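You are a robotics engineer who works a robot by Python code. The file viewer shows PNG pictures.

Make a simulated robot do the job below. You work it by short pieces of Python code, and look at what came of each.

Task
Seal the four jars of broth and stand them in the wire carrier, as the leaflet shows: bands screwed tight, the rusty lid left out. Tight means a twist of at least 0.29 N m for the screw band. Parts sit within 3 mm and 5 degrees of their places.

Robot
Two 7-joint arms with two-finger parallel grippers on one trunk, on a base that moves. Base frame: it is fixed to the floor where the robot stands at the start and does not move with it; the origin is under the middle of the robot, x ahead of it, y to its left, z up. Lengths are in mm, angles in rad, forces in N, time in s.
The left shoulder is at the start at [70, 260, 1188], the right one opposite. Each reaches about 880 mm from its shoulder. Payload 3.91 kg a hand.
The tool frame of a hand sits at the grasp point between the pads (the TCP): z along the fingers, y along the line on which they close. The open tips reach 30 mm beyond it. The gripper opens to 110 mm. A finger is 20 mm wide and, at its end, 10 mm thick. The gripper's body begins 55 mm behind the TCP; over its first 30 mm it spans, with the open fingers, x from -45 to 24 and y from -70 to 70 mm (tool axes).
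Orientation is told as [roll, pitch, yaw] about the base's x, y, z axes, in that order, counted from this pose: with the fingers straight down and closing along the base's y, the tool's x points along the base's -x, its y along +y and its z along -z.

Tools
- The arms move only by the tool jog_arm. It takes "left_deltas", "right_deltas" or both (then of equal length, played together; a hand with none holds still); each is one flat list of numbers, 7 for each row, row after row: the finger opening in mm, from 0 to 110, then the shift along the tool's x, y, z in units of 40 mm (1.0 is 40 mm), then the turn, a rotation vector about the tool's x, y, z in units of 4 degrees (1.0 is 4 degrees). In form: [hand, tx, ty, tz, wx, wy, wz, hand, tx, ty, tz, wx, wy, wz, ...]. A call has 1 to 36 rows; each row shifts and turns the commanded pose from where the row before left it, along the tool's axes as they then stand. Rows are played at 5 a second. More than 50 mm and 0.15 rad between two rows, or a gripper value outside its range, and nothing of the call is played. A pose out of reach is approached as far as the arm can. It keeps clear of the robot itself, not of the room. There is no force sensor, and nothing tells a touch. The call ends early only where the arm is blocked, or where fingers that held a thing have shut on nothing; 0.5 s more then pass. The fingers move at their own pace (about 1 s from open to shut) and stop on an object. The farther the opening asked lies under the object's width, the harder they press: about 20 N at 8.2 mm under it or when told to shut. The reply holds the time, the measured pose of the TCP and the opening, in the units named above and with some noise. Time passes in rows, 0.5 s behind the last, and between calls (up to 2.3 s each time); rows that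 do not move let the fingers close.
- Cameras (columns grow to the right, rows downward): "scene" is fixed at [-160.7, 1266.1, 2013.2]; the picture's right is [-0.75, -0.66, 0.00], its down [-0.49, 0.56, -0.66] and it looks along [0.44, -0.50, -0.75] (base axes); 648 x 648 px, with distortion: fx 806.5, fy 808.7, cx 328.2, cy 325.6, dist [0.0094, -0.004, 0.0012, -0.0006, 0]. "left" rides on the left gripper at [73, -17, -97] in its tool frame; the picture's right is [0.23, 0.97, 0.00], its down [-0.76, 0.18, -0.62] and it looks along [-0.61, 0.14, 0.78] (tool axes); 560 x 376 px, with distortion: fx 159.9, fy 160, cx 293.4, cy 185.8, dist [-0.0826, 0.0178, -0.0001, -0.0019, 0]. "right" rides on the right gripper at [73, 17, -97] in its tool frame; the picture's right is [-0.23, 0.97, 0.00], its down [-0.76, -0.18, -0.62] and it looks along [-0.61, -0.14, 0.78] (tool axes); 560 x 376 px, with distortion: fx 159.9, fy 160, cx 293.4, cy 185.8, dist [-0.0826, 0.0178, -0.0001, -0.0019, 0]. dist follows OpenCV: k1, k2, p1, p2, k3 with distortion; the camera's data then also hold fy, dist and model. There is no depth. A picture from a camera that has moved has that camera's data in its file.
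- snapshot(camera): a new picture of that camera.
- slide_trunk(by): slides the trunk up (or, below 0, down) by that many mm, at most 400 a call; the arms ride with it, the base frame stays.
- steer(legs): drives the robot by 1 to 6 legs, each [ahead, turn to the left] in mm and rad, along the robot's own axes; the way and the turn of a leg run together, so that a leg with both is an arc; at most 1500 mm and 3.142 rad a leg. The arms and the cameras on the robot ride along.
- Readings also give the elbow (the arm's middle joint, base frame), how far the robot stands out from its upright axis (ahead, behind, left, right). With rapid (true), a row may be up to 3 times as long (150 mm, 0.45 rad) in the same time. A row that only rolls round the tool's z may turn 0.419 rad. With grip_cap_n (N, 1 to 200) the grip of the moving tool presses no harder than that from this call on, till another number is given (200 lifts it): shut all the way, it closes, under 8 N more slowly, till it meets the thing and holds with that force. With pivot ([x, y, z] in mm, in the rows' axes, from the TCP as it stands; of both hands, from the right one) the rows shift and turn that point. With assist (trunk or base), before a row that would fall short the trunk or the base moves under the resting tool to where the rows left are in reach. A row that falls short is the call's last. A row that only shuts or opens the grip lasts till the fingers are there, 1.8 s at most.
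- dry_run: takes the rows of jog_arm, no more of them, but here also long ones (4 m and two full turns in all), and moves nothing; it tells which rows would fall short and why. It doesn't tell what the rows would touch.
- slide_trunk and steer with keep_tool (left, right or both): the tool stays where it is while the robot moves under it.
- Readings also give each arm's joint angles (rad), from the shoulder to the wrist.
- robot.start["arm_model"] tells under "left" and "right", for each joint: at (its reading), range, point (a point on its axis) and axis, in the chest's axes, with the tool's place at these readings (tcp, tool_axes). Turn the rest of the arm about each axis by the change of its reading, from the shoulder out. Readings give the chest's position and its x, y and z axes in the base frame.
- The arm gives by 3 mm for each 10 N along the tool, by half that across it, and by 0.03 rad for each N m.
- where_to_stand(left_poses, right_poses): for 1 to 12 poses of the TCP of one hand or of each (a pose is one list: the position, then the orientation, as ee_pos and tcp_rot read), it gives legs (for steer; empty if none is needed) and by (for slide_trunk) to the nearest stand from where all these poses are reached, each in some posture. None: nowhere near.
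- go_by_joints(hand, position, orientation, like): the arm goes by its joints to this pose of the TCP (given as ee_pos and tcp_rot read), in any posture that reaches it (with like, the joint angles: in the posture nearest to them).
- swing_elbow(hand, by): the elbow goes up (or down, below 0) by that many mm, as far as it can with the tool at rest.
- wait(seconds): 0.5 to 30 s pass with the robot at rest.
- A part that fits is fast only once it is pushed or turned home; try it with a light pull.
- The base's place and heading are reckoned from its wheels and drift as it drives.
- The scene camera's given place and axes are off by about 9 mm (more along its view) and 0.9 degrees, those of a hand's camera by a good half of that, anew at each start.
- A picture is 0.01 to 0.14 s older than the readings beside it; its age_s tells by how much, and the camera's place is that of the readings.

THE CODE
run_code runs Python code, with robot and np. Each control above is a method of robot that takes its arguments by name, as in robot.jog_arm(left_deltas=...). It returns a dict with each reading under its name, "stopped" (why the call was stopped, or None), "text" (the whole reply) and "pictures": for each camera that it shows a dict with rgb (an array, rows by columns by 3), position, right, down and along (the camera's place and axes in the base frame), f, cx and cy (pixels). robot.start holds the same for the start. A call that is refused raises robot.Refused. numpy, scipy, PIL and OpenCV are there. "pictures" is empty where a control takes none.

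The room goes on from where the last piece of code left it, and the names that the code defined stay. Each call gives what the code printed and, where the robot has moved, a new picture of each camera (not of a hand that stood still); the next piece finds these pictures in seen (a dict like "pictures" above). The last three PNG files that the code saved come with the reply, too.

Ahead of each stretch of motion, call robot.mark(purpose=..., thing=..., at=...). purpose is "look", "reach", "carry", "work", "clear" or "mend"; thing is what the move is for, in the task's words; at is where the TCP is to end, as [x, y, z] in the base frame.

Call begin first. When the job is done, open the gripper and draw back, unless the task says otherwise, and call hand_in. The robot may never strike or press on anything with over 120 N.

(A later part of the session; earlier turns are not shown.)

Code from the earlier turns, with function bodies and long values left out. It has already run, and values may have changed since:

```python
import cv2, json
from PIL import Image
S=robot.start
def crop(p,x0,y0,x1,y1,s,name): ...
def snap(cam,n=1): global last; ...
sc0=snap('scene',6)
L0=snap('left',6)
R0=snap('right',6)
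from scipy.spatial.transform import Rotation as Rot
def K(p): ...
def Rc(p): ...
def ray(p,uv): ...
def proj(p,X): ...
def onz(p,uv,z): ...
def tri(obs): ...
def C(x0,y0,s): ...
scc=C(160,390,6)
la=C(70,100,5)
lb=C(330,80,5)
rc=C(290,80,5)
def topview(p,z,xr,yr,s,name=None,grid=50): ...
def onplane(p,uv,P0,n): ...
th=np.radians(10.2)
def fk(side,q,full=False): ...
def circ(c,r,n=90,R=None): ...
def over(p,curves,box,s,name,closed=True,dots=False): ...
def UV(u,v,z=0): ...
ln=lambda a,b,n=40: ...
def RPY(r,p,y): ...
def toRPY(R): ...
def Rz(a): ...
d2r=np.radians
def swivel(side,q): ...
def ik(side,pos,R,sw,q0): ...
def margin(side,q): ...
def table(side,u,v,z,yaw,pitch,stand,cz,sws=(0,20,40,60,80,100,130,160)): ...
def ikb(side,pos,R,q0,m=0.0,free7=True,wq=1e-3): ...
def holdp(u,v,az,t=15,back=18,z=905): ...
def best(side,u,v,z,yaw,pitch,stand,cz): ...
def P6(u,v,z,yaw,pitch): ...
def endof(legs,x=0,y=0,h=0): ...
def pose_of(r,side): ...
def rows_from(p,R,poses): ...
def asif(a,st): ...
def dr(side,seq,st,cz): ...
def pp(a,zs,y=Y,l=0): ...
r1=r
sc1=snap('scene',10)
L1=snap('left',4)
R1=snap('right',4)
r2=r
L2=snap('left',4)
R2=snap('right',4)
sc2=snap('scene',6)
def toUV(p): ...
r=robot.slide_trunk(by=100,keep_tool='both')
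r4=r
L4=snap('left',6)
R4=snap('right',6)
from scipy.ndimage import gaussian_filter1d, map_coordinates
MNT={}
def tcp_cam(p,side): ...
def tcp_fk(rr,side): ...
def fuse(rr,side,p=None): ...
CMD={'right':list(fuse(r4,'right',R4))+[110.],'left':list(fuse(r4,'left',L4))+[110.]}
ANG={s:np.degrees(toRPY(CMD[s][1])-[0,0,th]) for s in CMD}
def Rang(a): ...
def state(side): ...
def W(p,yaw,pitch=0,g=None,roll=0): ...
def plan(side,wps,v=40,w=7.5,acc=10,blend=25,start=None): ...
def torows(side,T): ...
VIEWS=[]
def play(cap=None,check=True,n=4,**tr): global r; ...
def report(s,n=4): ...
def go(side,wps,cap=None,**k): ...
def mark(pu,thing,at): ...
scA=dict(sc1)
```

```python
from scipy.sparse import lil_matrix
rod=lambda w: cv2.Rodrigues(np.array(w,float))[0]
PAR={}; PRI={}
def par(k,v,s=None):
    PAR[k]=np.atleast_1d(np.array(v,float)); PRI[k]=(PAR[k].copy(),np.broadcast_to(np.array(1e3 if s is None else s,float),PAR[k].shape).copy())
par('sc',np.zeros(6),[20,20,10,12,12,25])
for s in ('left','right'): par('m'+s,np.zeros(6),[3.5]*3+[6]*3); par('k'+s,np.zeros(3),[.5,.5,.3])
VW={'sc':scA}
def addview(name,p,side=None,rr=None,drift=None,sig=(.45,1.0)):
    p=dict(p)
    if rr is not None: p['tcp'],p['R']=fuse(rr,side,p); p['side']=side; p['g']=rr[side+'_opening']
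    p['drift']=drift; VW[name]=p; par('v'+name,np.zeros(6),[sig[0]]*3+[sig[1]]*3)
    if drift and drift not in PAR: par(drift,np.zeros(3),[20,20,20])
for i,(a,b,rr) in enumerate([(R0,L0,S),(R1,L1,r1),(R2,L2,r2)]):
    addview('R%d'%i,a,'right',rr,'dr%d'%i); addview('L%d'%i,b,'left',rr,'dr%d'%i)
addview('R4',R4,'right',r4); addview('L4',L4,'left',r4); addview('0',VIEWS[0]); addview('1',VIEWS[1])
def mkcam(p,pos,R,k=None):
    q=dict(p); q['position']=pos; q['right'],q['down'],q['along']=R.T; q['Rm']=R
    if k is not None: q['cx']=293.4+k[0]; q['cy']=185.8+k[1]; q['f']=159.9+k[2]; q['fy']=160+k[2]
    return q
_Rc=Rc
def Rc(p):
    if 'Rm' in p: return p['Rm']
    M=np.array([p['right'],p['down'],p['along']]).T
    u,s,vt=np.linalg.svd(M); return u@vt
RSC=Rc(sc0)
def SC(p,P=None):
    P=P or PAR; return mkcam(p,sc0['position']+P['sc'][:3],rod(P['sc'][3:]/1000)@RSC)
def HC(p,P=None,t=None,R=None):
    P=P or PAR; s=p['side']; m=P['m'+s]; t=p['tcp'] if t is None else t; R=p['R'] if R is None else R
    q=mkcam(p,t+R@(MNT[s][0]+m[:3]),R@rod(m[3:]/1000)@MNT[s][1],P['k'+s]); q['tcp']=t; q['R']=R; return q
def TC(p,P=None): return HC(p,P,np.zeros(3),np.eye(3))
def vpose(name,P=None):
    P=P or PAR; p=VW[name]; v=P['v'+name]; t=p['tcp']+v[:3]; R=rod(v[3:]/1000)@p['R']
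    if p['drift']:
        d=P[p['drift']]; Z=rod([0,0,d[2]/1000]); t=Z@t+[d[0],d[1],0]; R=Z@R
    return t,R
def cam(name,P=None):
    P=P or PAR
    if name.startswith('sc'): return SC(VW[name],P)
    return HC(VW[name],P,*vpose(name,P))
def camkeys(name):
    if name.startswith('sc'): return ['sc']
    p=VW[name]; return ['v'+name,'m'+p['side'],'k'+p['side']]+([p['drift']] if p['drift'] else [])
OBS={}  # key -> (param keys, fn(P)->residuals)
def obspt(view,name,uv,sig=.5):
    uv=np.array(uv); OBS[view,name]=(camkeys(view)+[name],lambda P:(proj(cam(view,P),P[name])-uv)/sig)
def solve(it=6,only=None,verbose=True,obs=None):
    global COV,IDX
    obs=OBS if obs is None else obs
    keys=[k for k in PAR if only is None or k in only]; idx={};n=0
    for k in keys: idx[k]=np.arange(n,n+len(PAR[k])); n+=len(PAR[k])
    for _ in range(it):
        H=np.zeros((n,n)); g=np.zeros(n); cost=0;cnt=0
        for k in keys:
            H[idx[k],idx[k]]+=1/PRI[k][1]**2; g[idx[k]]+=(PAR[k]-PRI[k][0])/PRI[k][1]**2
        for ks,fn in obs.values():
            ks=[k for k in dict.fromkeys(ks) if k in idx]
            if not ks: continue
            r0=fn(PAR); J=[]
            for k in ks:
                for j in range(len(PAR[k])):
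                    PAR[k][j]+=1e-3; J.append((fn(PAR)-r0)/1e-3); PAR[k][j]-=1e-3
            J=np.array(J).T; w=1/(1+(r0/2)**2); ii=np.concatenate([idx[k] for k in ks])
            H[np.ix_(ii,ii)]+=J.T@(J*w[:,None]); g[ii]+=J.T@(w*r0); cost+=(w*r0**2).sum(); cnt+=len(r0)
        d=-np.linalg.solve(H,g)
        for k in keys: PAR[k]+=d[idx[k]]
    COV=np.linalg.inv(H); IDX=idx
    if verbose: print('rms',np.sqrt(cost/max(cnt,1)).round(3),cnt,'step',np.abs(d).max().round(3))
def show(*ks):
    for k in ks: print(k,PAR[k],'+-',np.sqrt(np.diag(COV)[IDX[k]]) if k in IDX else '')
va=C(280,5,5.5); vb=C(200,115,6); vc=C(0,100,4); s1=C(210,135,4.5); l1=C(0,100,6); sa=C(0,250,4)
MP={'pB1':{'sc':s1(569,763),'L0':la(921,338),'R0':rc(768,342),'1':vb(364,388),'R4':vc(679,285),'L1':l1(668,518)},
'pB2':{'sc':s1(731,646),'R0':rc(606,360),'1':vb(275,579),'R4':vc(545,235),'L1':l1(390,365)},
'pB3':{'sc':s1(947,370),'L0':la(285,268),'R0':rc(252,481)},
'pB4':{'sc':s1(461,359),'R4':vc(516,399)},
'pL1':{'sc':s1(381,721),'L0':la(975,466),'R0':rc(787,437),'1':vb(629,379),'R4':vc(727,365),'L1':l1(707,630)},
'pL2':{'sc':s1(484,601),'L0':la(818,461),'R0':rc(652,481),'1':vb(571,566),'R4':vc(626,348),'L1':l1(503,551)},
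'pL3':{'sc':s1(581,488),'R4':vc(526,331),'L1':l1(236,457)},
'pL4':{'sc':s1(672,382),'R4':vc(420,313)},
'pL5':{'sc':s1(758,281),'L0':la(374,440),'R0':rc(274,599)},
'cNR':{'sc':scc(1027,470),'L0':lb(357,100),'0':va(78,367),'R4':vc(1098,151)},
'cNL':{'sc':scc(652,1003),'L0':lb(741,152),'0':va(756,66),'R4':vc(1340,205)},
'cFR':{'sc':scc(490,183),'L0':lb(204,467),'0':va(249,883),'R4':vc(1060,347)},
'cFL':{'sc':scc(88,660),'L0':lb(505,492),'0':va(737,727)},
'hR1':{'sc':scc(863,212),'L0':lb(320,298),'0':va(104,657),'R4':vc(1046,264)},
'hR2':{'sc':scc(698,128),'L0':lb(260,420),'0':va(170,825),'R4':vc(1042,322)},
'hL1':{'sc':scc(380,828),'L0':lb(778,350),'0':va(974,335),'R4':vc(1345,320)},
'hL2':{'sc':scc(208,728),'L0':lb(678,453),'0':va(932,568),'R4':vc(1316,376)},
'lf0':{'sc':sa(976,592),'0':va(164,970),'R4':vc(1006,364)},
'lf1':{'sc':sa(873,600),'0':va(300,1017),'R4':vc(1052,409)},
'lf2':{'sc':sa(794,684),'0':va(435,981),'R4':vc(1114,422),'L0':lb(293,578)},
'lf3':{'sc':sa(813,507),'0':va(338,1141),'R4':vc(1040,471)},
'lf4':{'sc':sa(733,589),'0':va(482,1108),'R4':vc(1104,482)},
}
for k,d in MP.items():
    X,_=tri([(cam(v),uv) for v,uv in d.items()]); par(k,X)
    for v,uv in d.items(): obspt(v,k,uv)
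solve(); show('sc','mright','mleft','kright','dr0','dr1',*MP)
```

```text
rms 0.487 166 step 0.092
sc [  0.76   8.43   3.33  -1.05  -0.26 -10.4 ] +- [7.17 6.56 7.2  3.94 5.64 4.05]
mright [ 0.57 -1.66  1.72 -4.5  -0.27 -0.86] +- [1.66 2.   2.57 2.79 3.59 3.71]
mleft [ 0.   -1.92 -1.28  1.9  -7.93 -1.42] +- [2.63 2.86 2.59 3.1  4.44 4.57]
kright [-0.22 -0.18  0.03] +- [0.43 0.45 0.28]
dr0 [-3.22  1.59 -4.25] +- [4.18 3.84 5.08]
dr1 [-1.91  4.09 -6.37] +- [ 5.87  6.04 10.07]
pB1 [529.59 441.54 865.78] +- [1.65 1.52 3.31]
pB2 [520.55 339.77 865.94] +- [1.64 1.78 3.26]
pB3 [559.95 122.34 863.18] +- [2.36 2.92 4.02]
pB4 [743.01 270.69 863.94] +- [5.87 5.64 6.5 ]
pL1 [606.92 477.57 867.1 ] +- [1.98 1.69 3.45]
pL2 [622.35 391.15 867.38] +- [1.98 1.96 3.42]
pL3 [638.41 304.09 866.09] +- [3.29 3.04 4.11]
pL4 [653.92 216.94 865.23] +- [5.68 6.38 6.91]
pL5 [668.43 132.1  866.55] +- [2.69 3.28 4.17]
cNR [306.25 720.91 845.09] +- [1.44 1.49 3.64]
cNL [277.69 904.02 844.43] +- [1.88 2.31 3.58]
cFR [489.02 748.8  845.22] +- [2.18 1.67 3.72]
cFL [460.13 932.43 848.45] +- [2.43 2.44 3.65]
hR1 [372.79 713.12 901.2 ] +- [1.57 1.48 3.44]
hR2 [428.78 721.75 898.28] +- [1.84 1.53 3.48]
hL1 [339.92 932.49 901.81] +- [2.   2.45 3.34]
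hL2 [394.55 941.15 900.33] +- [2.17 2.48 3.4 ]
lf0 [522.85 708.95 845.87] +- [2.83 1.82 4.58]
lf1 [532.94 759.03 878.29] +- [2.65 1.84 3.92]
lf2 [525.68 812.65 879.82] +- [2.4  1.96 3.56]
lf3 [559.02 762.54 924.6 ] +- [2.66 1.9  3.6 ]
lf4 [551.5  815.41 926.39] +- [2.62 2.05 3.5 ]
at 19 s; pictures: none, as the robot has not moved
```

```python
def chan(p,w):
    im=p['rgb'].astype(np.float32)
    if isinstance(w,str):
        s=im.sum(2)+20
        if w=='yel': return 1000*(im[...,1]-.6*im[...,0]-.4*im[...,2])/s
    return im@np.array(w,np.float32)
def gmask(p,g=None):
    q=TC(p); m=np.zeros((376,560),np.uint8); g=p['g'] if g is None else g
    for sg in (-1,1):
        for (z0,z1,tk) in ((-60,8,17),(8,31,11)):
            B=np.array([[x,sg*y,z] for x in (-10.5,10.5) for y in (g/2-.5,g/2+tk) for z in (z0,(z0+z1)/2,z1)])
            cv2.fillConvexPoly(m,cv2.convexHull(proj(q,B).round().astype(np.int32)),1)
    body=[(160,243),(186,235),(192,242),(408,210),(408,204),(437,200),(468,245),(462,270),(560,370),(560,376),(85,376),(140,290)] if p['side']=='right' else [(126,230),(152,193),(184,196),(184,204),(385,235),(410,235),(434,280),(500,376),(22,376),(135,252)]
    cv2.fillPoly(m,[np.array(body,np.int32)],1)
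    return cv2.dilate(m,np.ones((5,5),np.uint8))
OCC={}  # name -> (x,y,z0,z1,r)
def hidden(c,X,skip=(),occ=None):
    h=np.zeros(len(X),bool); d=c['position']-X; d/=np.linalg.norm(d,axis=1)[:,None]
    Q=X[:,None]+d[:,None]*np.arange(3,300,3)[None,:,None]
    for k,(x,y,z0,z1,rr) in (OCC if occ is None else occ).items():
        if k in skip: continue
        h|=((np.hypot(Q[...,0]-x,Q[...,1]-y)<rr)&(Q[...,2]>z0)&(Q[...,2]<z1)).any(1)
    return h
def edges(c,X,Xt,Xo,img,pol,rng=2.5,thr=6,ok=None,ridge=0):
    """X points, Xt = X + small tangent, Xo = X + small outward; pol=+1: brighter inside"""
    uv=proj(c,X); t=proj(c,Xt)-uv; o=proj(c,Xo)-uv
    nn=np.c_[t[:,1],-t[:,0]]; nn/=np.linalg.norm(nn,axis=1)[:,None]+1e-12; nn*=np.sign((nn*o).sum(1))[:,None]
    Hh,Ww=img.shape; good=(uv[:,0]>4)&(uv[:,0]<Ww-5)&(uv[:,1]>4)&(uv[:,1]<Hh-5)&((X-c['position'])@c['along']>10)
    if ok is not None: good&=ok
    if 'side' in c:
        m=gmask(c); ui=np.clip(uv.round(),0,[Ww-1,Hh-1]).astype(int); good&=m[ui[:,1],ui[:,0]]==0
    ext=3+2*ridge; s=np.arange(-rng-ext,rng+ext+.01,.1); Q=uv[:,None]+nn[:,None]*s[None,:,None]
    pr=map_coordinates(img,[Q[...,1],Q[...,0]],order=3,mode='nearest')
    if ridge: gq=-pol*gaussian_filter1d(pr-pr.mean(1)[:,None],ridge*10,axis=1,order=2,mode='nearest')*100*ridge**2
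    else: gq=-gaussian_filter1d(pr,5,axis=1,order=1,mode='nearest')*10; gq=np.abs(gq) if pol==0 else gq*pol
    ins=np.abs(s)<=rng; gq=gq[:,ins]; k=gq.argmax(1); good&=(gq.max(1)>thr)&(k>0)&(k<ins.sum()-1)
    return good,uv+nn*s[ins][k][:,None],nn
DBG={}
def obscurve(view,name,keys,curve,w,pol,sig=.3,rng=2.5,thr=6,skip=(),ridge=0,nmax=14,minn=5,occ=None):
    """curve(P,c)->(X,Xt,Xo)"""
    c=cam(view); X,Xt,Xo=curve(PAR,c)
    good,uv,nn=edges(c,X,Xt,Xo,chan(c,w),pol,rng,thr,~hidden(c,X,skip,occ),ridge)
    OBS.pop((view,name),None); DBG.pop((view,name),None)
    if good.sum()<minn: return
    uv=uv[good];nn=nn[good]; sg=sig*max(1,np.sqrt(good.sum()/nmax))
    def fn(P):
        e=((proj(cam(view,P),curve(P,c)[0][good])-uv)*nn).sum(1)
        return np.sign(e)*2*sig*np.sqrt(np.log1p((e/(2*sig))**2))/sg
    OBS[view,name]=(camkeys(view)+keys,fn); DBG[view,name]=(uv,lambda:curve(PAR,c)[0])
def arc(ctr,r,c,a0=-180,a1=180,n=48,drop=0):
    """angles counted from the direction away from the camera; near half lowered by drop"""
    b=np.arctan2(ctr[1]-c['position'][1],ctr[0]-c['position'][0]); aa=d2r(np.linspace(a0,a1,n,endpoint=False)+(a1-a0)/n/2); a=b+aa
    e=np.c_[np.cos(a),np.sin(a),0*a]; X=np.array(ctr)+r*e
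    if drop is not None: X[:,2]-=drop*(np.cos(aa)<-30/max(30,np.hypot(*(np.array(ctr[:2]).round(-1)-c['position'][:2]))))
    return X,X+np.c_[-e[:,1],e[:,0],0*a]*.1,X+e*.1
def sides(xy,r,z0,z1,c,n=10):
    d=c['position'][:2]-xy; D=np.linalg.norm(d); b=np.arctan2(d[1],d[0]); a=np.repeat(b+np.array([-1,1])*np.arccos(min(r/D,.99)),n)
    e=np.c_[np.cos(a),np.sin(a),0*a]; X=np.r_[xy,0]+r*e; X[:,2]=np.tile(np.linspace(z0,z1,n),2)
    return X,X+[0,0,.1],X+.1*e
for i in range(1,6): par('L%d'%i,PAR['pL%d'%i][:2])
for i in range(1,5): par('B%d'%i,PAR['pB%d'%i][:2])
par('lid',[866.5,31.5,1.5],[100,100,.7]); par('band',[865,27,36])
c=cam('sc')
for i,(b,t) in enumerate([((186,636),(177,496)),((321,492),(315,353)),((555,238),(559,96)),((841,538),(853,394))]):
    X=onz(c,s1(*b),851); par('J%d'%(i+1),X[:2]); d=ray(c,s1(*t)); k=np.linalg.norm(X[:2]-c['position'][:2])/np.linalg.norm(d[:2]); print(X,c['position']+k*d)
par('jar',[851,30,935,28,950,31])
def setocc():
    for i in range(1,5): OCC['J%d'%i]=(*PAR['J%d'%i],848,PAR['jar'][4]+3,37)
setocc()
RED=[1,0,0]; ORG=[1,0,-1]; RG=[1,-.8,0]
def obs_lid(v,k,**kw): obscurve(v,k,[k,'lid'],lambda P,c:arc([*P[k],P['lid'][0]],P['lid'][1],c,drop=P['lid'][2]),RG,1,thr=4,**kw)
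def obs_band(v,k,**kw):
    obscurve(v,k+'i',[k,'band'],lambda P,c:arc([*P[k],P['band'][0]],P['band'][1],c),RED,-1,thr=10,**kw)
    obscurve(v,k+'o',[k,'band'],lambda P,c:arc([*P[k],P['band'][0]],P['band'][2],c),RG,1,thr=6,sig=.45,**kw)
def obs_jar(v,k,pk='jar',**kw):
    obscurve(v,k+'b',[k,pk],lambda P,c:arc([*P[k],P[pk][0]],P[pk][1],c,110,250,20),ORG,1,skip=[k],sig=.45,**kw)
    obscurve(v,k+'s',[k,pk],lambda P,c:sides(P[k],P[pk][1],P[pk][0]+6,P[pk][0]+34,c),ORG,1,skip=[k],sig=.4,**kw)
    obscurve(v,k+'t',[k,pk],lambda P,c:arc([*P[k],P[pk][2]],P[pk][3],c,-90,90,24),ORG,1,skip=[k],**kw)
    obscurve(v,k+'r',[k,pk],lambda P,c:arc([*P[k],P[pk][4]],P[pk][5],c,-90,90,24),RED,0,skip=[k],thr=4,sig=.45,**kw)
def dbg(view,box,s,name):
    c=cam(view); im=over(c,[],box,s,None)
    f=lambda q:tuple((((q+.5-box[:2])*s-.5)*16).round().astype(int).tolist())
    for (v,k),(uv,cf) in DBG.items():
        if v!=view: continue
        for q in proj(c,cf()): cv2.circle(im,f(np.clip(q,-999,999)),22,(0,0,255),-1,cv2.LINE_AA,4)
        for q in uv: cv2.circle(im,f(q),16,(255,0,0),-1,cv2.LINE_AA,4)
    Image.fromarray(im).save(name)
TV=['sc','R0','L0','R1','L1','R2','R4','0','1']
for it,rng in enumerate((3,2,1.5)):
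    for v in TV:
        for i in range(1,6): obs_lid(v,'L%d'%i,rng=rng)
        for i in range(1,5): obs_band(v,'B%d'%i,rng=min(rng,2)); obs_jar(v,'J%d'%i,rng=rng)
    for k in [k for k in OBS if k[1][:2] in('pL','pB')]: del OBS[k]
    solve(4); setocc()
show('sc','mright','mleft','kright','kleft','dr0','lid','band','jar','J1','J2','J3','J4','L1','L2','L3','L4','L5','B1','cNR','cNL','cFR','cFL')
dbg('sc',(210,135,470,345),5,'a.png'); dbg('1',(200,115,400,245),6,'b.png'); dbg('R4',(0,100,220,245),5.5,'c.png')
```

```text
[722.   483.83 851.  ] [720.56 482.22 936.62]
[740.59 373.24 851.  ] [739.9  372.55 936.14]
[778.71 157.   851.  ] [777.52 156.   938.45]
[534.59 238.73 851.  ] [534.77 238.84 939.16]
rms 0.449 4835 step 0.184
rms 0.418 4816 step 0.038
rms 0.41 4815 step 0.016
sc [  7.91  11.69   1.71  -5.39   4.92 -10.03] +- [3.23 2.91 3.9  1.04 1.18 3.2 ]
mright [ 1.31 -1.3   2.26 -3.75 -0.03 -1.02] +- [1.04 0.97 2.45 0.68 1.44 3.13]
mleft [ 0.4  -3.81 -2.24  4.72 -6.02 -1.33] +- [2.24 2.21 2.45 1.06 1.59 3.18]
kright [-0.36 -0.55  0.17] +- [0.21 0.27 0.2 ]
kleft [-0.21 -0.55  0.15] +- [0.31 0.29 0.23]
dr0 [-4.89  5.44 -6.33] +- [2.31 2.28 1.57]
lid [869.28  32.03   1.3 ] +- [2.69 0.14 0.22]
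band [868.04  27.72  36.94] +- [2.68 0.1  0.13]
jar [857.97  29.96 941.16  27.76 956.19  31.05] +- [2.7  0.12 2.61 0.16 2.6  0.24]
J1 [715.82 486.77] +- [1.33 1.42]
J2 [734.92 378.88] +- [1.4  1.53]
J3 [773.87 163.33] +- [1.76 1.89]
J4 [532.39 244.12] +- [1.12 1.2 ]
L1 [606.48 478.34] +- [1.03 1.11]
L2 [621.95 392.28] +- [1.09 1.21]
L3 [637.37 305.85] +- [1.23 1.34]
L4 [652.52 220.06] +- [1.4  1.49]
L5 [667.88 133.57] +- [1.6  1.68]
B1 [529.71 442.59] +- [0.84 0.92]
cNR [305.93 721.16 847.12] +- [1.05 1.02 2.95]
cNL [277.59 903.51 845.67] +- [1.51 1.47 2.82]
cFR [488.05 749.1  846.51] +- [1.51 1.26 3.05]
cFL [459.38 932.07 849.12] +- [1.76 1.65 2.88]
at 19 s; pictures: a.png, b.png, c.png
```

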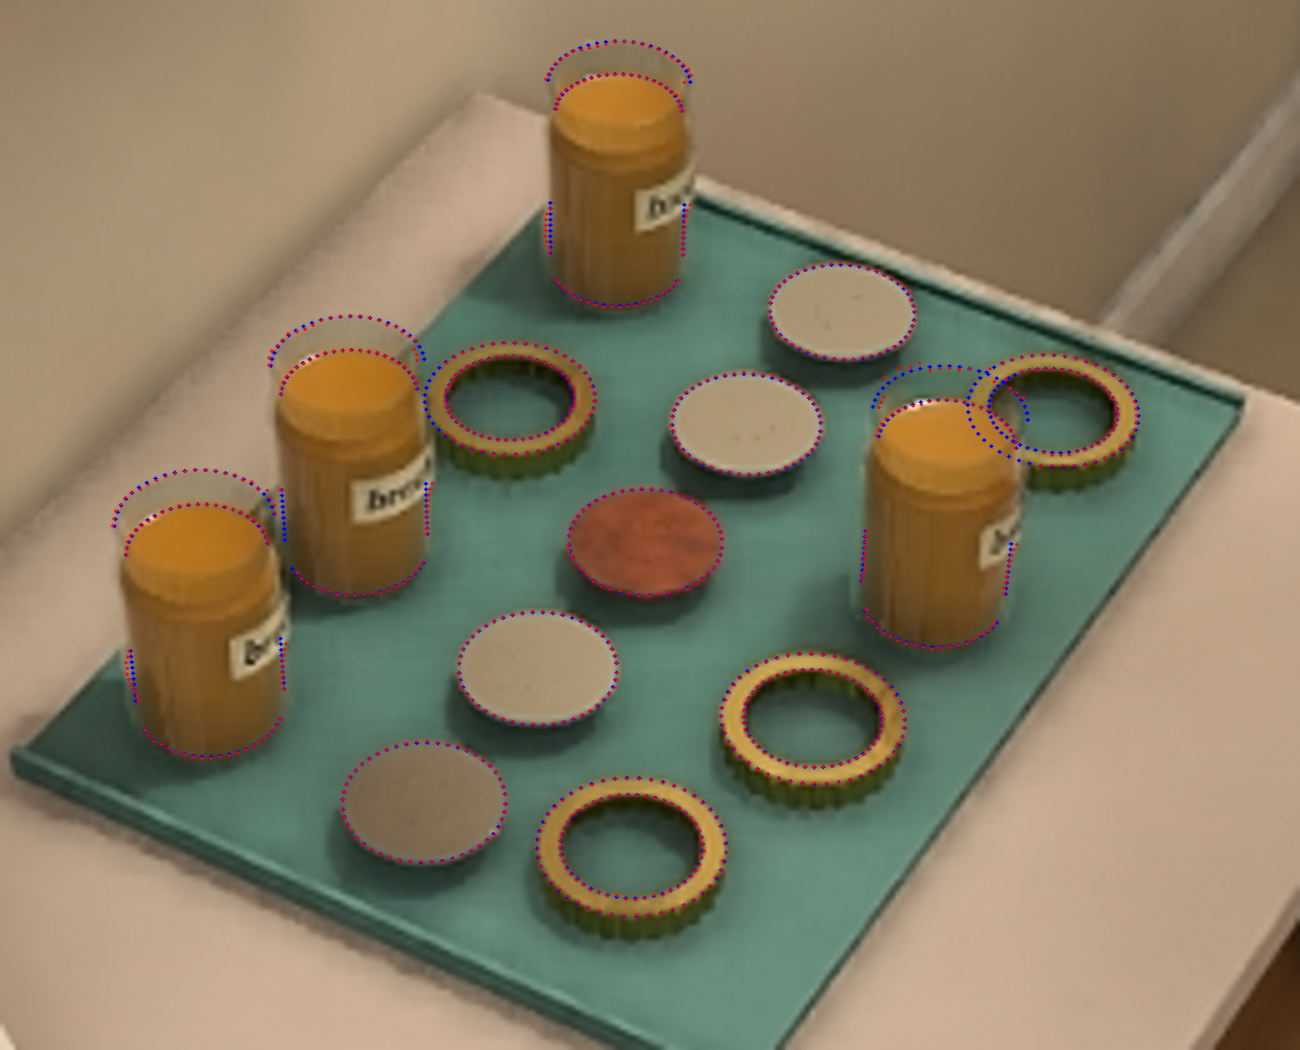

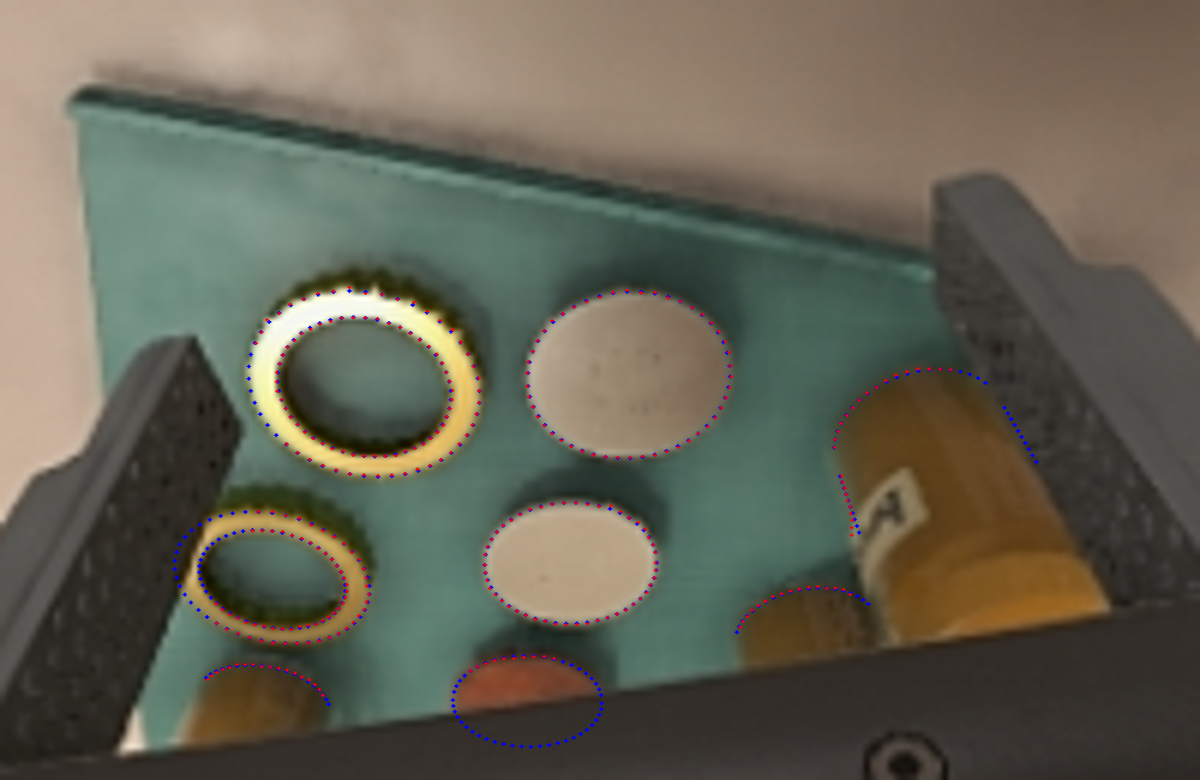

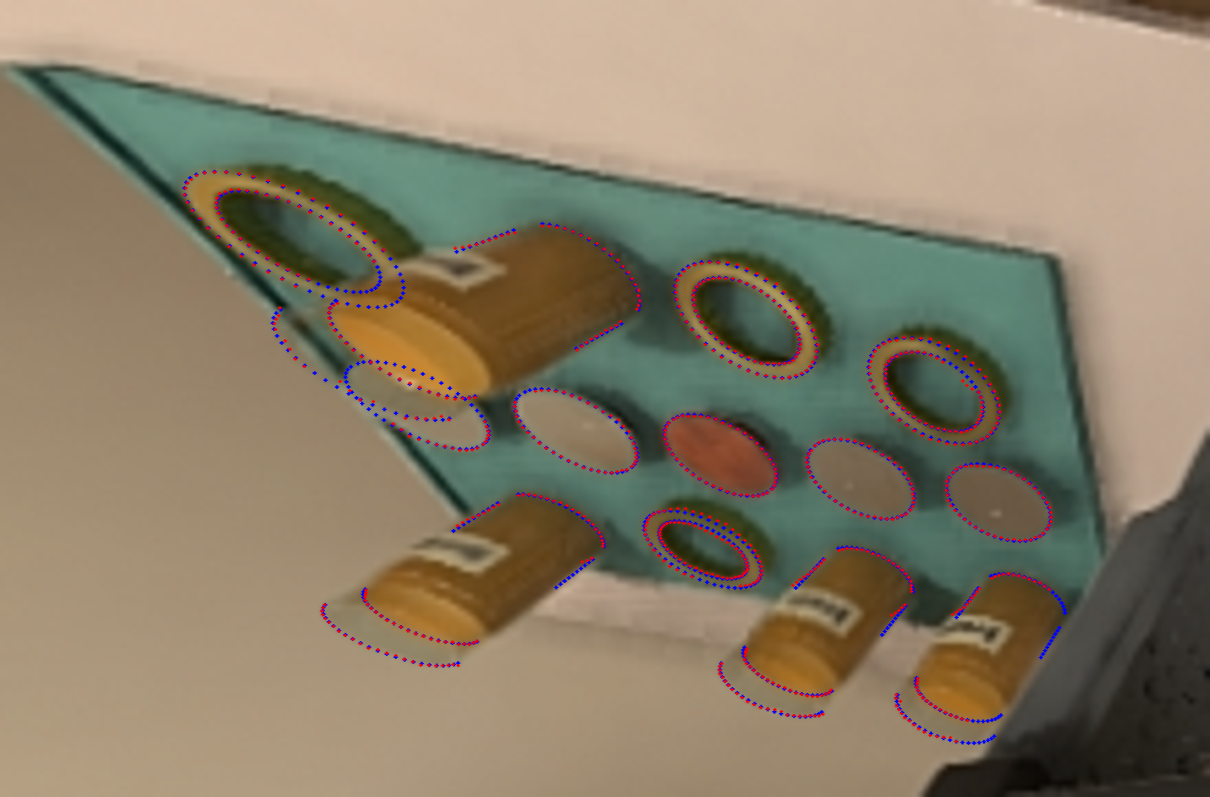

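```python
for s in ('left','right'): PRI['k'+s]=(np.array([-.5,-.5,0]),np.array([.3,.3,.25]))
def fing(g): return [np.r_[ln([10,s*g/2,-45],[10,s*g/2,30],10),ln([-10,s*g/2,30],[-10,s*g/2,-45],10)] for s in (-1,1)]+[np.array([[10,s*g/2,30],[10,s*(g/2+10),30]]) for s in (-1,1)]
a=over(TC(VW['R4']),fing(109.8),(150,135,290,255),5,None,closed=False); b=over(TC(VW['1']),fing(109.8),(330,135,470,255),5,None,closed=False)
c_=over(TC(VW['L2']),fing(110.1),(120,135,260,255),5,None,closed=False); d=over(TC(VW['L2']),fing(110.1),(310,135,450,255),5,None,closed=False)
Image.fromarray(np.r_[np.concatenate([a,b],1),np.concatenate([c_,d],1)]).save('a.png')
cc=np.mean([PAR[k] for k in('cNR','cNL','cFR','cFL')],0); e=PAR['cFR']+PAR['cFL']-PAR['cNR']-PAR['cNL']; print(cc,np.degrees(np.arctan2(e[1],e[0])))
HP={'FR':[('sc',scc(810,446)),('0',va(287,468))],'FL':[('sc',scc(598,726)),('0',va(665,320))],'BL':[('sc',scc(293,549)),('0',va(670,688))]}
for k,v in HP.items(): X=tri([(cam(a),b) for a,b in v])[0]; print(k,X,Rz(-np.arctan2(e[1],e[0]))@(X-cc))
ims=[]
for v,box,s in (('sc',(160,390,350,570),3.5),('0',(280,5,470,185),3.5)):
    y=chan(VW[v],'yel')[box[1]:box[3],box[0]:box[2]]; y=np.clip((y-np.median(y))*8+100,0,255).astype(np.uint8); ims.append(cv2.resize(y,None,fx=s,fy=s,interpolation=cv2.INTER_CUBIC))
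Image.fromarray(np.concatenate(ims,1)).save('b.png')
```

```text
[382.74 826.46 847.11] 8.825721759424258
FR [339.88 770.98 884.61] [-50.86 -48.25  37.51]
FL [325.49 868.65 883.01] [-50.1   50.48  35.9 ]
BL [424.21 884.07 882.65] [49.82 50.56 35.54]
at 19 s; pictures: a.png, b.png
```

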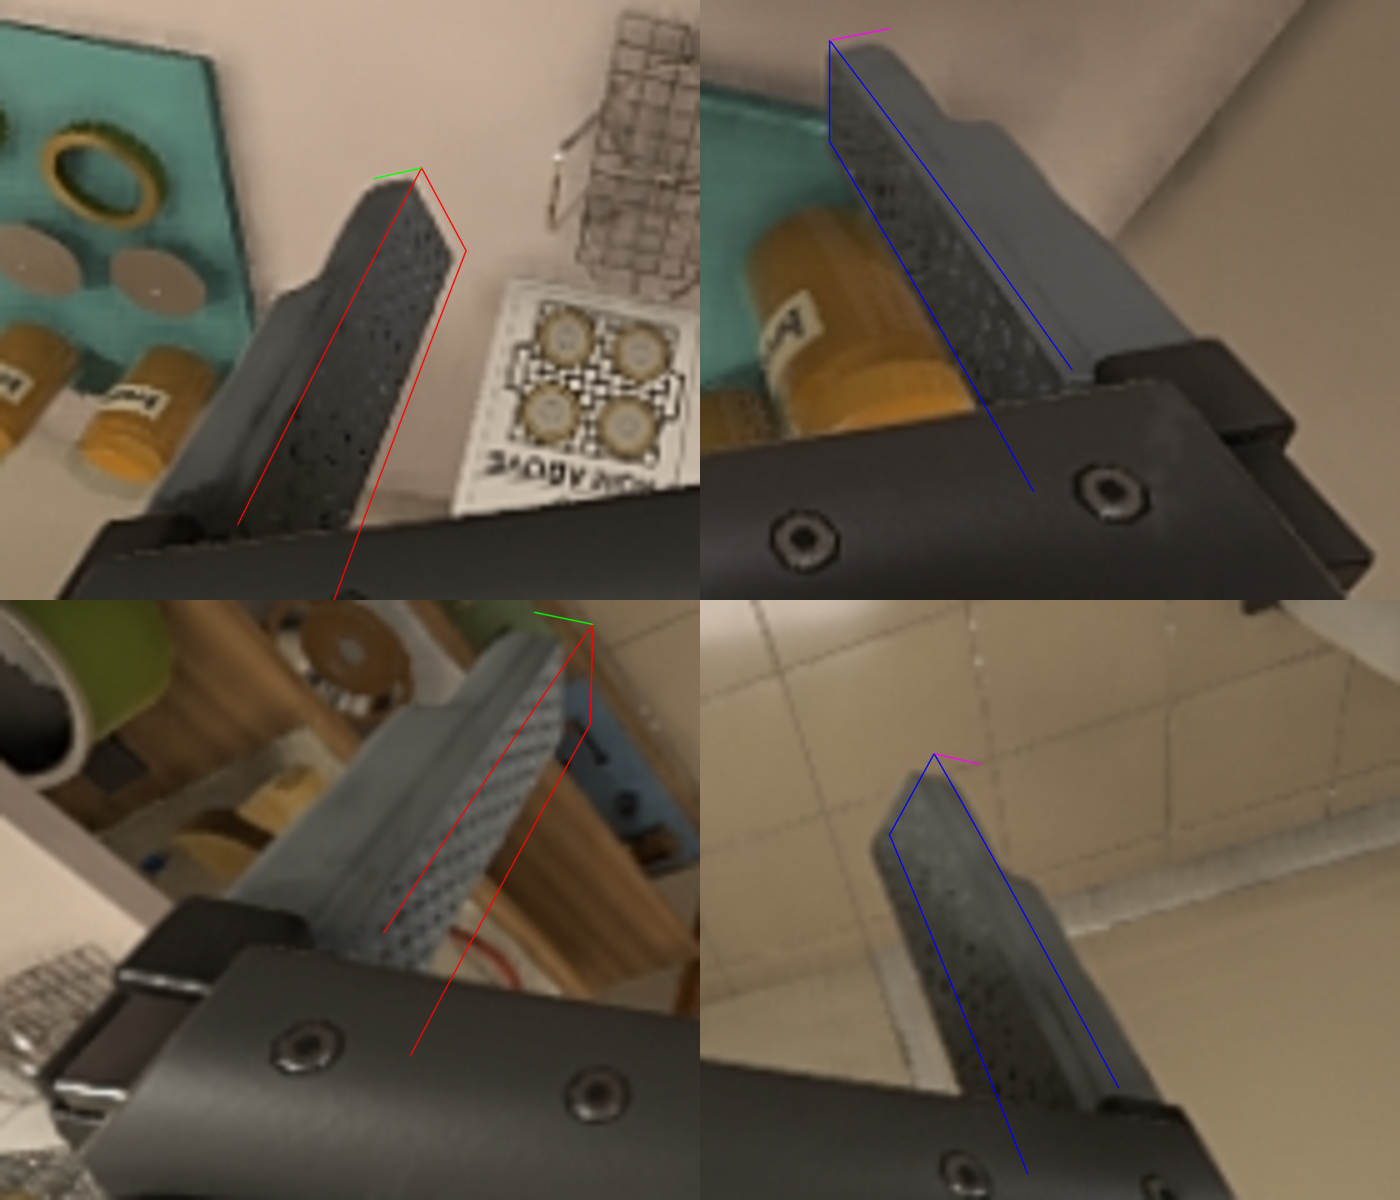

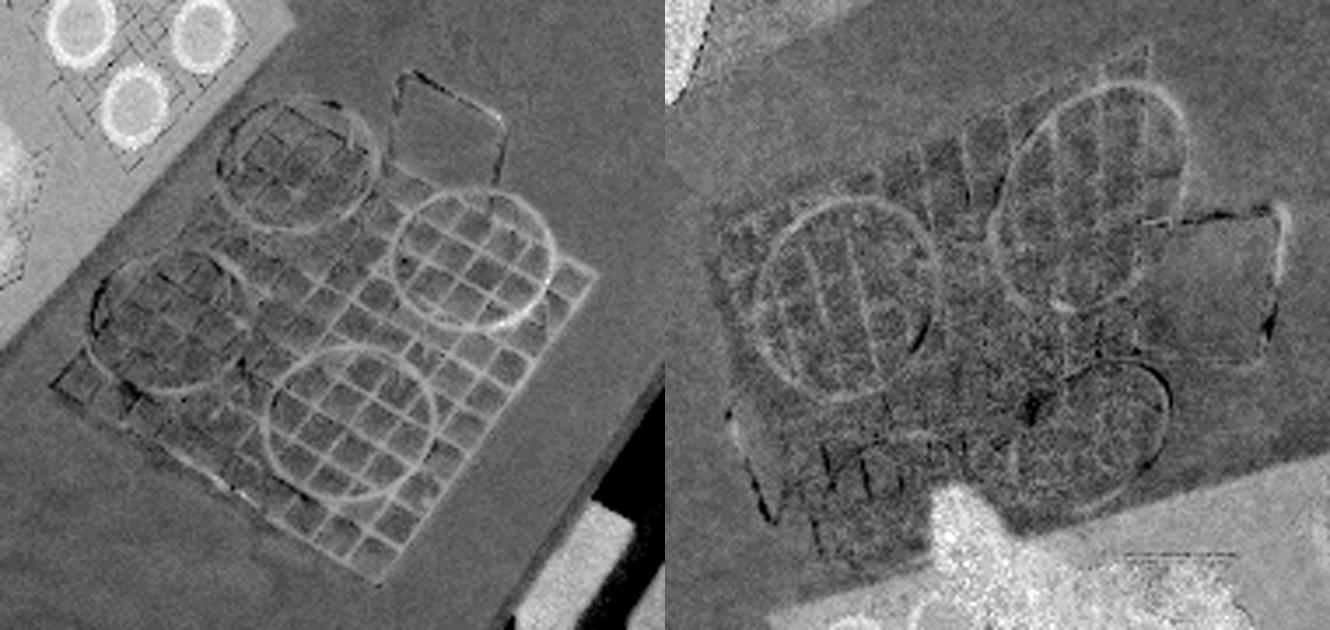

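```python
par('fing',[10,0,30],[.6,.3,.4])
FC={'right':[((-1,-1),C(150,135,5)(455,256)),((1,-1),C(150,135,5)(412,177)),((-1,1),C(330,135,5)(128,143)),((1,1),C(330,135,5)(128,50))],
    'left':[((-1,-1),C(120,135,5)(562,135)),((1,-1),C(120,135,5)(566,42)),((-1,1),C(310,135,5)(168,248)),((1,1),C(310,135,5)(214,169))]}
for s,v in (('right','R4'),('left','L2')):
    X=np.array([[a*9.7,b*55,30] for (a,b),_ in FC[s]]); uv=np.array([u for _,u in FC[s]])
    OBS[s,'fc']=(['m'+s,'k'+s],lambda P,X=X,uv=uv,v=v:((proj(TC(VW[v],P),X)-uv)/.6).ravel())
solve(4); show('mright','mleft','lid','jar')
def obs_fing(v,g,sig=.35):
    p=VW[v]; s=p['side']; c=TC(p); c.pop('side')
    def curve(P):
        w,dy,zt=P['fing']; X=[];T=[];O=[]
        for sg in (-1,1):
            y=sg*(g/2+dy)
            for z in np.linspace(-5,27,14): X.append([-w,y,z]);T.append([0,0,1]);O.append([-1,0,0])
            for x in np.linspace(-8,8,10): X.append([x,y,zt]);T.append([1,0,0]);O.append([0,0,1])
            for d in np.linspace(2,6,4): X.append([w,y+sg*d,zt]);T.append([0,1,0]);O.append([0,0,1])
        X=np.array(X); return X,X+.1*np.array(T),X+.1*np.array(O)
    good,uv,nn=edges(c,*curve(PAR),chan(c,[.7,.3,0]),-1,1.5,10); uv=uv[good];nn=nn[good]
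    OBS[v,'fing']=(['m'+s,'k'+s,'fing'],lambda P:((proj(TC(p,P),curve(P)[0][good])-uv)*nn).sum(1)/(sig*2.5))
for v in ('R0','R1','R4','0','1'): obs_fing(v,110)
for v in ('L0','L1','L2','L4'): obs_fing(v,110)
par('car',[382.7,826.5,154]); par('hoop',[883.4,50,38]); par('grid',[847,92])
HS={'FR':(-1,-1),'FL':(-1,1),'BR':(1,-1),'BL':(1,1)}
def hoopc(k,P=None):
    P=P or PAR; return np.r_[P['car'][:2],P['hoop'][0]]+rod([0,0,P['car'][2]/1000])@np.r_[np.array(HS[k])*P['hoop'][1],0]
def obs_hoop(v,k,rng=2,**kw): obscurve(v,'H'+k,['car','hoop'],lambda P,c:arc(hoopc(k,P),P['hoop'][2],c),'yel',1,rng=rng,thr=.8,ridge=1.2,sig=.45,**kw)
for k,sg in (('cNR',(-1,-1)),('cNL',(-1,1)),('cFR',(1,-1)),('cFL',(1,1))):
    OBS['tie',k]=([k,'car','grid'],lambda P,k=k,sg=sg:(P[k]-np.r_[P['car'][:2],P['grid'][0]]-rod([0,0,P['car'][2]/1000])@np.r_[np.array(sg)*P['grid'][1],0])/.5)
solve(4)
for it in range(2):
    for v in ('sc','0','L0'):
        for k in HS: obs_hoop(v,k)
    solve(4)
show('sc','mright','mleft','kright','kleft','fing','lid','band','jar','J1','car','hoop','grid')
dbg('sc',(160,390,350,570),5,'a.png'); dbg('0',(280,5,480,195),5.5,'b.png')
```

```text
rms 0.411 4831 step 0.033
mright [ 1.35 -0.53  4.47 -4.    0.93 -3.95] +- [0.41 0.34 0.54 0.66 1.24 1.42]
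mleft [ 2.75 -0.28  0.39  4.86 -5.92 -4.65] +- [0.47 0.42 0.6  1.01 1.46 1.46]
lid [865.64  32.19   1.32] +- [0.78 0.11 0.23]
jar [854.26  30.11 937.85  27.89 952.94  31.19] +- [0.78 0.09 0.71 0.15 0.71 0.23]
rms 0.4 5234 step 0.1
rms 0.428 5635 step 0.095
rms 0.428 5674 step 0.102
sc [ 2.   14.29  3.54 -5.47  4.22 -6.4 ] +- [1.61 1.45 2.25 0.97 1.09 1.23]
mright [ 1.28 -0.51  4.56 -3.93  0.73 -4.41] +- [0.29 0.18 0.43 0.64 1.2  1.08]
mleft [ 2.84 -0.13  0.52  4.88 -6.3  -5.13] +- [0.34 0.29 0.46 0.94 1.4  1.18]
kright [-0.58 -0.57 -0.13] +- [0.14 0.2  0.15]
kleft [-0.47 -0.7   0.04] +- [0.21 0.22 0.18]
fing [ 9.6   0.14 29.89] +- [0.09 0.17 0.28]
lid [865.55  32.2    1.33] +- [0.71 0.1  0.23]
band [864.28  27.87  37.13] +- [0.68 0.07 0.09]
jar [854.15  30.12 937.79  27.9  952.89  31.2 ] +- [0.72 0.09 0.65 0.15 0.65 0.23]
J1 [718.33 488.16] +- [0.68 0.64]
car [383.24 828.98 157.26] +- [0.51 0.44 1.86]
hoop [879.34  49.8   37.94] +- [0.74 0.12 0.11]
grid [842.38  92.94] +- [0.95 0.32]
at 19 s; pictures: a.png, b.png
```

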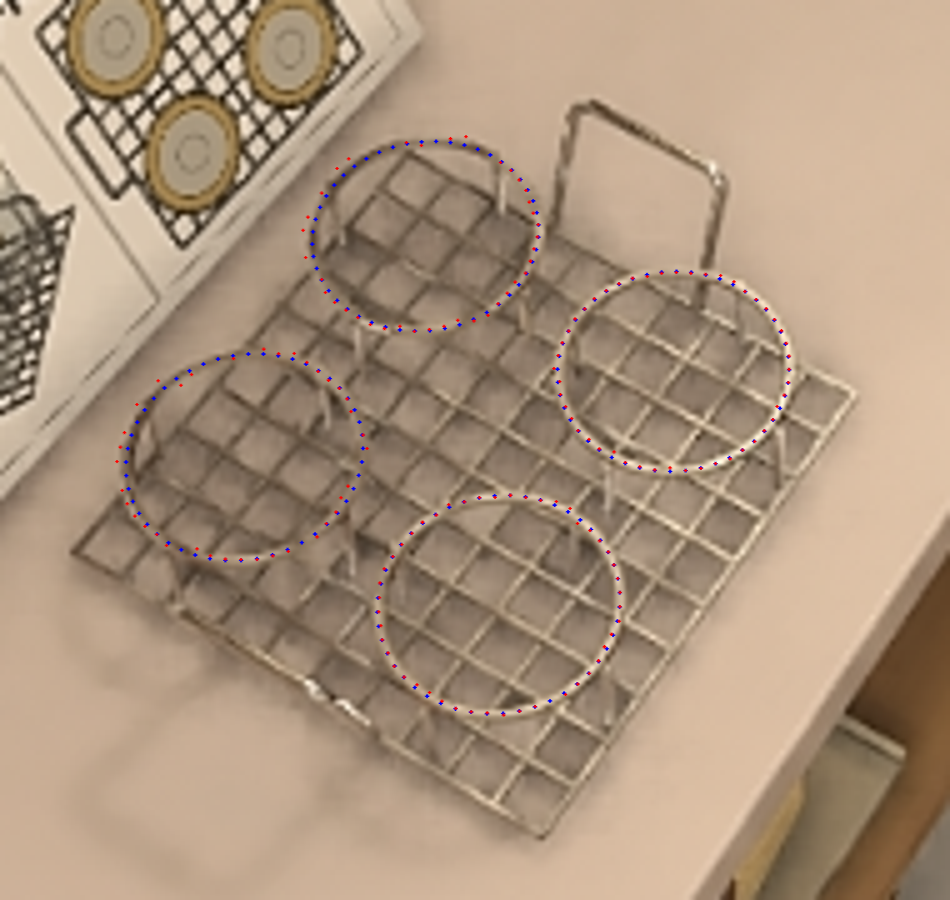

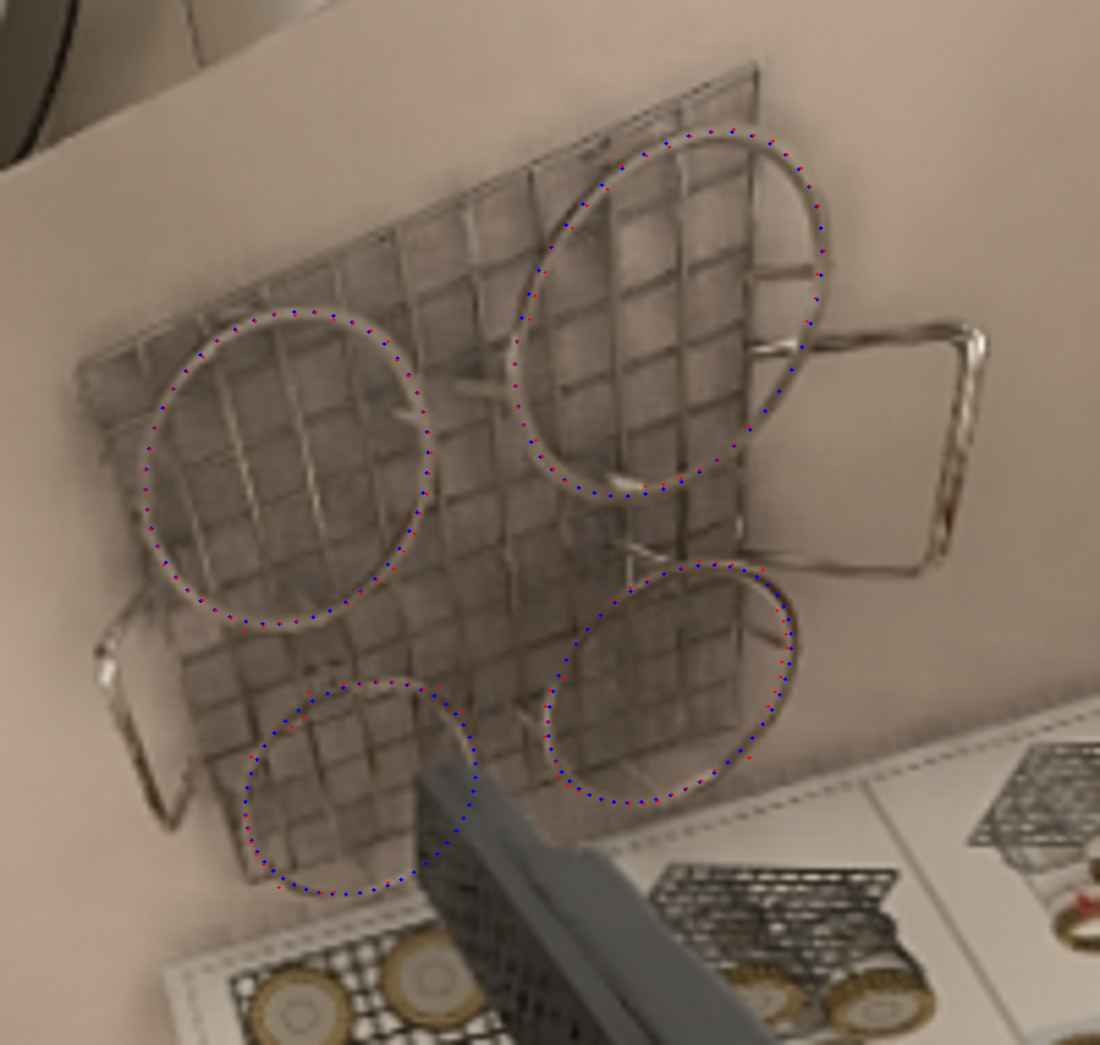

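```python
c=cam('sc')
a=onz(c,s1(672,977),848.5); b=onz(c,s1(1116,368),848.5); d=onz(c,s1(30,675),848.5); print(a,b,d)
ang=np.arctan2(b[0]-a[0],a[1]-b[1]); ctr=(b+d)/2; print(np.degrees(ang),ctr,Rz(-ang)@(a-ctr))
par('tray',[ctr[0],ctr[1],ang*1000,abs((Rz(-ang)@(a-ctr))[0]),848.5],[100,2,100,100,100]); par('ctop',[375,178,841])
def trayline(sg,dz=None):
    def f(P,c):
        x,y,a,hw,z=P['tray']; Z=rod([0,0,a/1000]); X=np.array([[sg*hw,t,0] for t in np.linspace(-210,210,60)])@Z.T+[x,y,z if dz is None else P['ctop'][2]]
        return X,X+.1*Z[:,1],X+.1*sg*Z[:,0]
    return f
def cline(P,c):
    u,a,z=P['ctop']; Z=rod([0,0,a/1000]); X=np.array([[u,t,z] for t in np.linspace(0,1100,80)])@Z.T; return X,X+.1*Z[:,1],X-.1*Z[:,0]
for rng in (4,2,1.5):
    for v in ('sc','R0','L0','R1','L1','R2','R4','0','1'):
        if v=='1': obscurve(v,'trF',['tray'],trayline(-1),[-1,1,0],1,rng=rng)
        else: obscurve(v,'trF',['tray'],trayline(-1),[-.7,1,0],1,rng=rng,sig=.5)
        obscurve(v,'trB',['tray'],trayline(1),[-1,1,0],1,rng=rng,thr=4)
    for v in ('sc','L0','L1','L2','L4','0','1','R0'): obscurve(v,'cF',['ctop'],cline,[0,0,1],1,rng=rng,sig=.5)
    solve(4,only=['tray','ctop']); show('tray','ctop')
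dbg('L1',(0,60,160,260),5,'a.png')
J=PAR['J4']; over(cam('sc'),[circ([*J,848.5],33.5),circ([*J,952.9],31.2),circ([*PAR['B2'],848.5],37.5)],(345,205,445,305),10,'b.png',dots=True)
over(cam('L1'),[circ([*J,848.5],33.5),circ([*PAR['B1'],848.5],37.5),circ([*PAR['B2'],848.5],37.5),circ([*PAR['L2'],848.5],20),circ([*PAR['L3'],848.5],20)],(0,115,150,215),8,'c.png',dots=True)
```

```text
[427.88 497.55 848.5 ] [509.18  53.29 848.5 ] [758.37 550.55 848.5 ]
10.370823747913068 [633.78 301.92 848.5 ] [-167.32  229.5     0.  ]
rms 0.463 803 step 0.055
tray [636.01 301.83 180.8  169.41 847.3 ] +- [0.41 2.   0.82 0.13 0.23]
ctop [371.03 164.38 837.28] +- [0.22 0.5  0.21]
rms 0.309 851 step 0.001
tray [636.02 301.92 180.79 169.45 847.34] +- [0.41 2.   0.83 0.13 0.22]
ctop [371.06 164.39 837.34] +- [0.21 0.4  0.2 ]
rms 0.299 849 step 0.0
tray [635.98 301.92 180.69 169.44 847.4 ] +- [0.4  2.   0.82 0.13 0.22]
ctop [371.05 164.37 837.35] +- [0.21 0.4  0.2 ]
at 19 s; pictures: a.png, b.png, c.png
```

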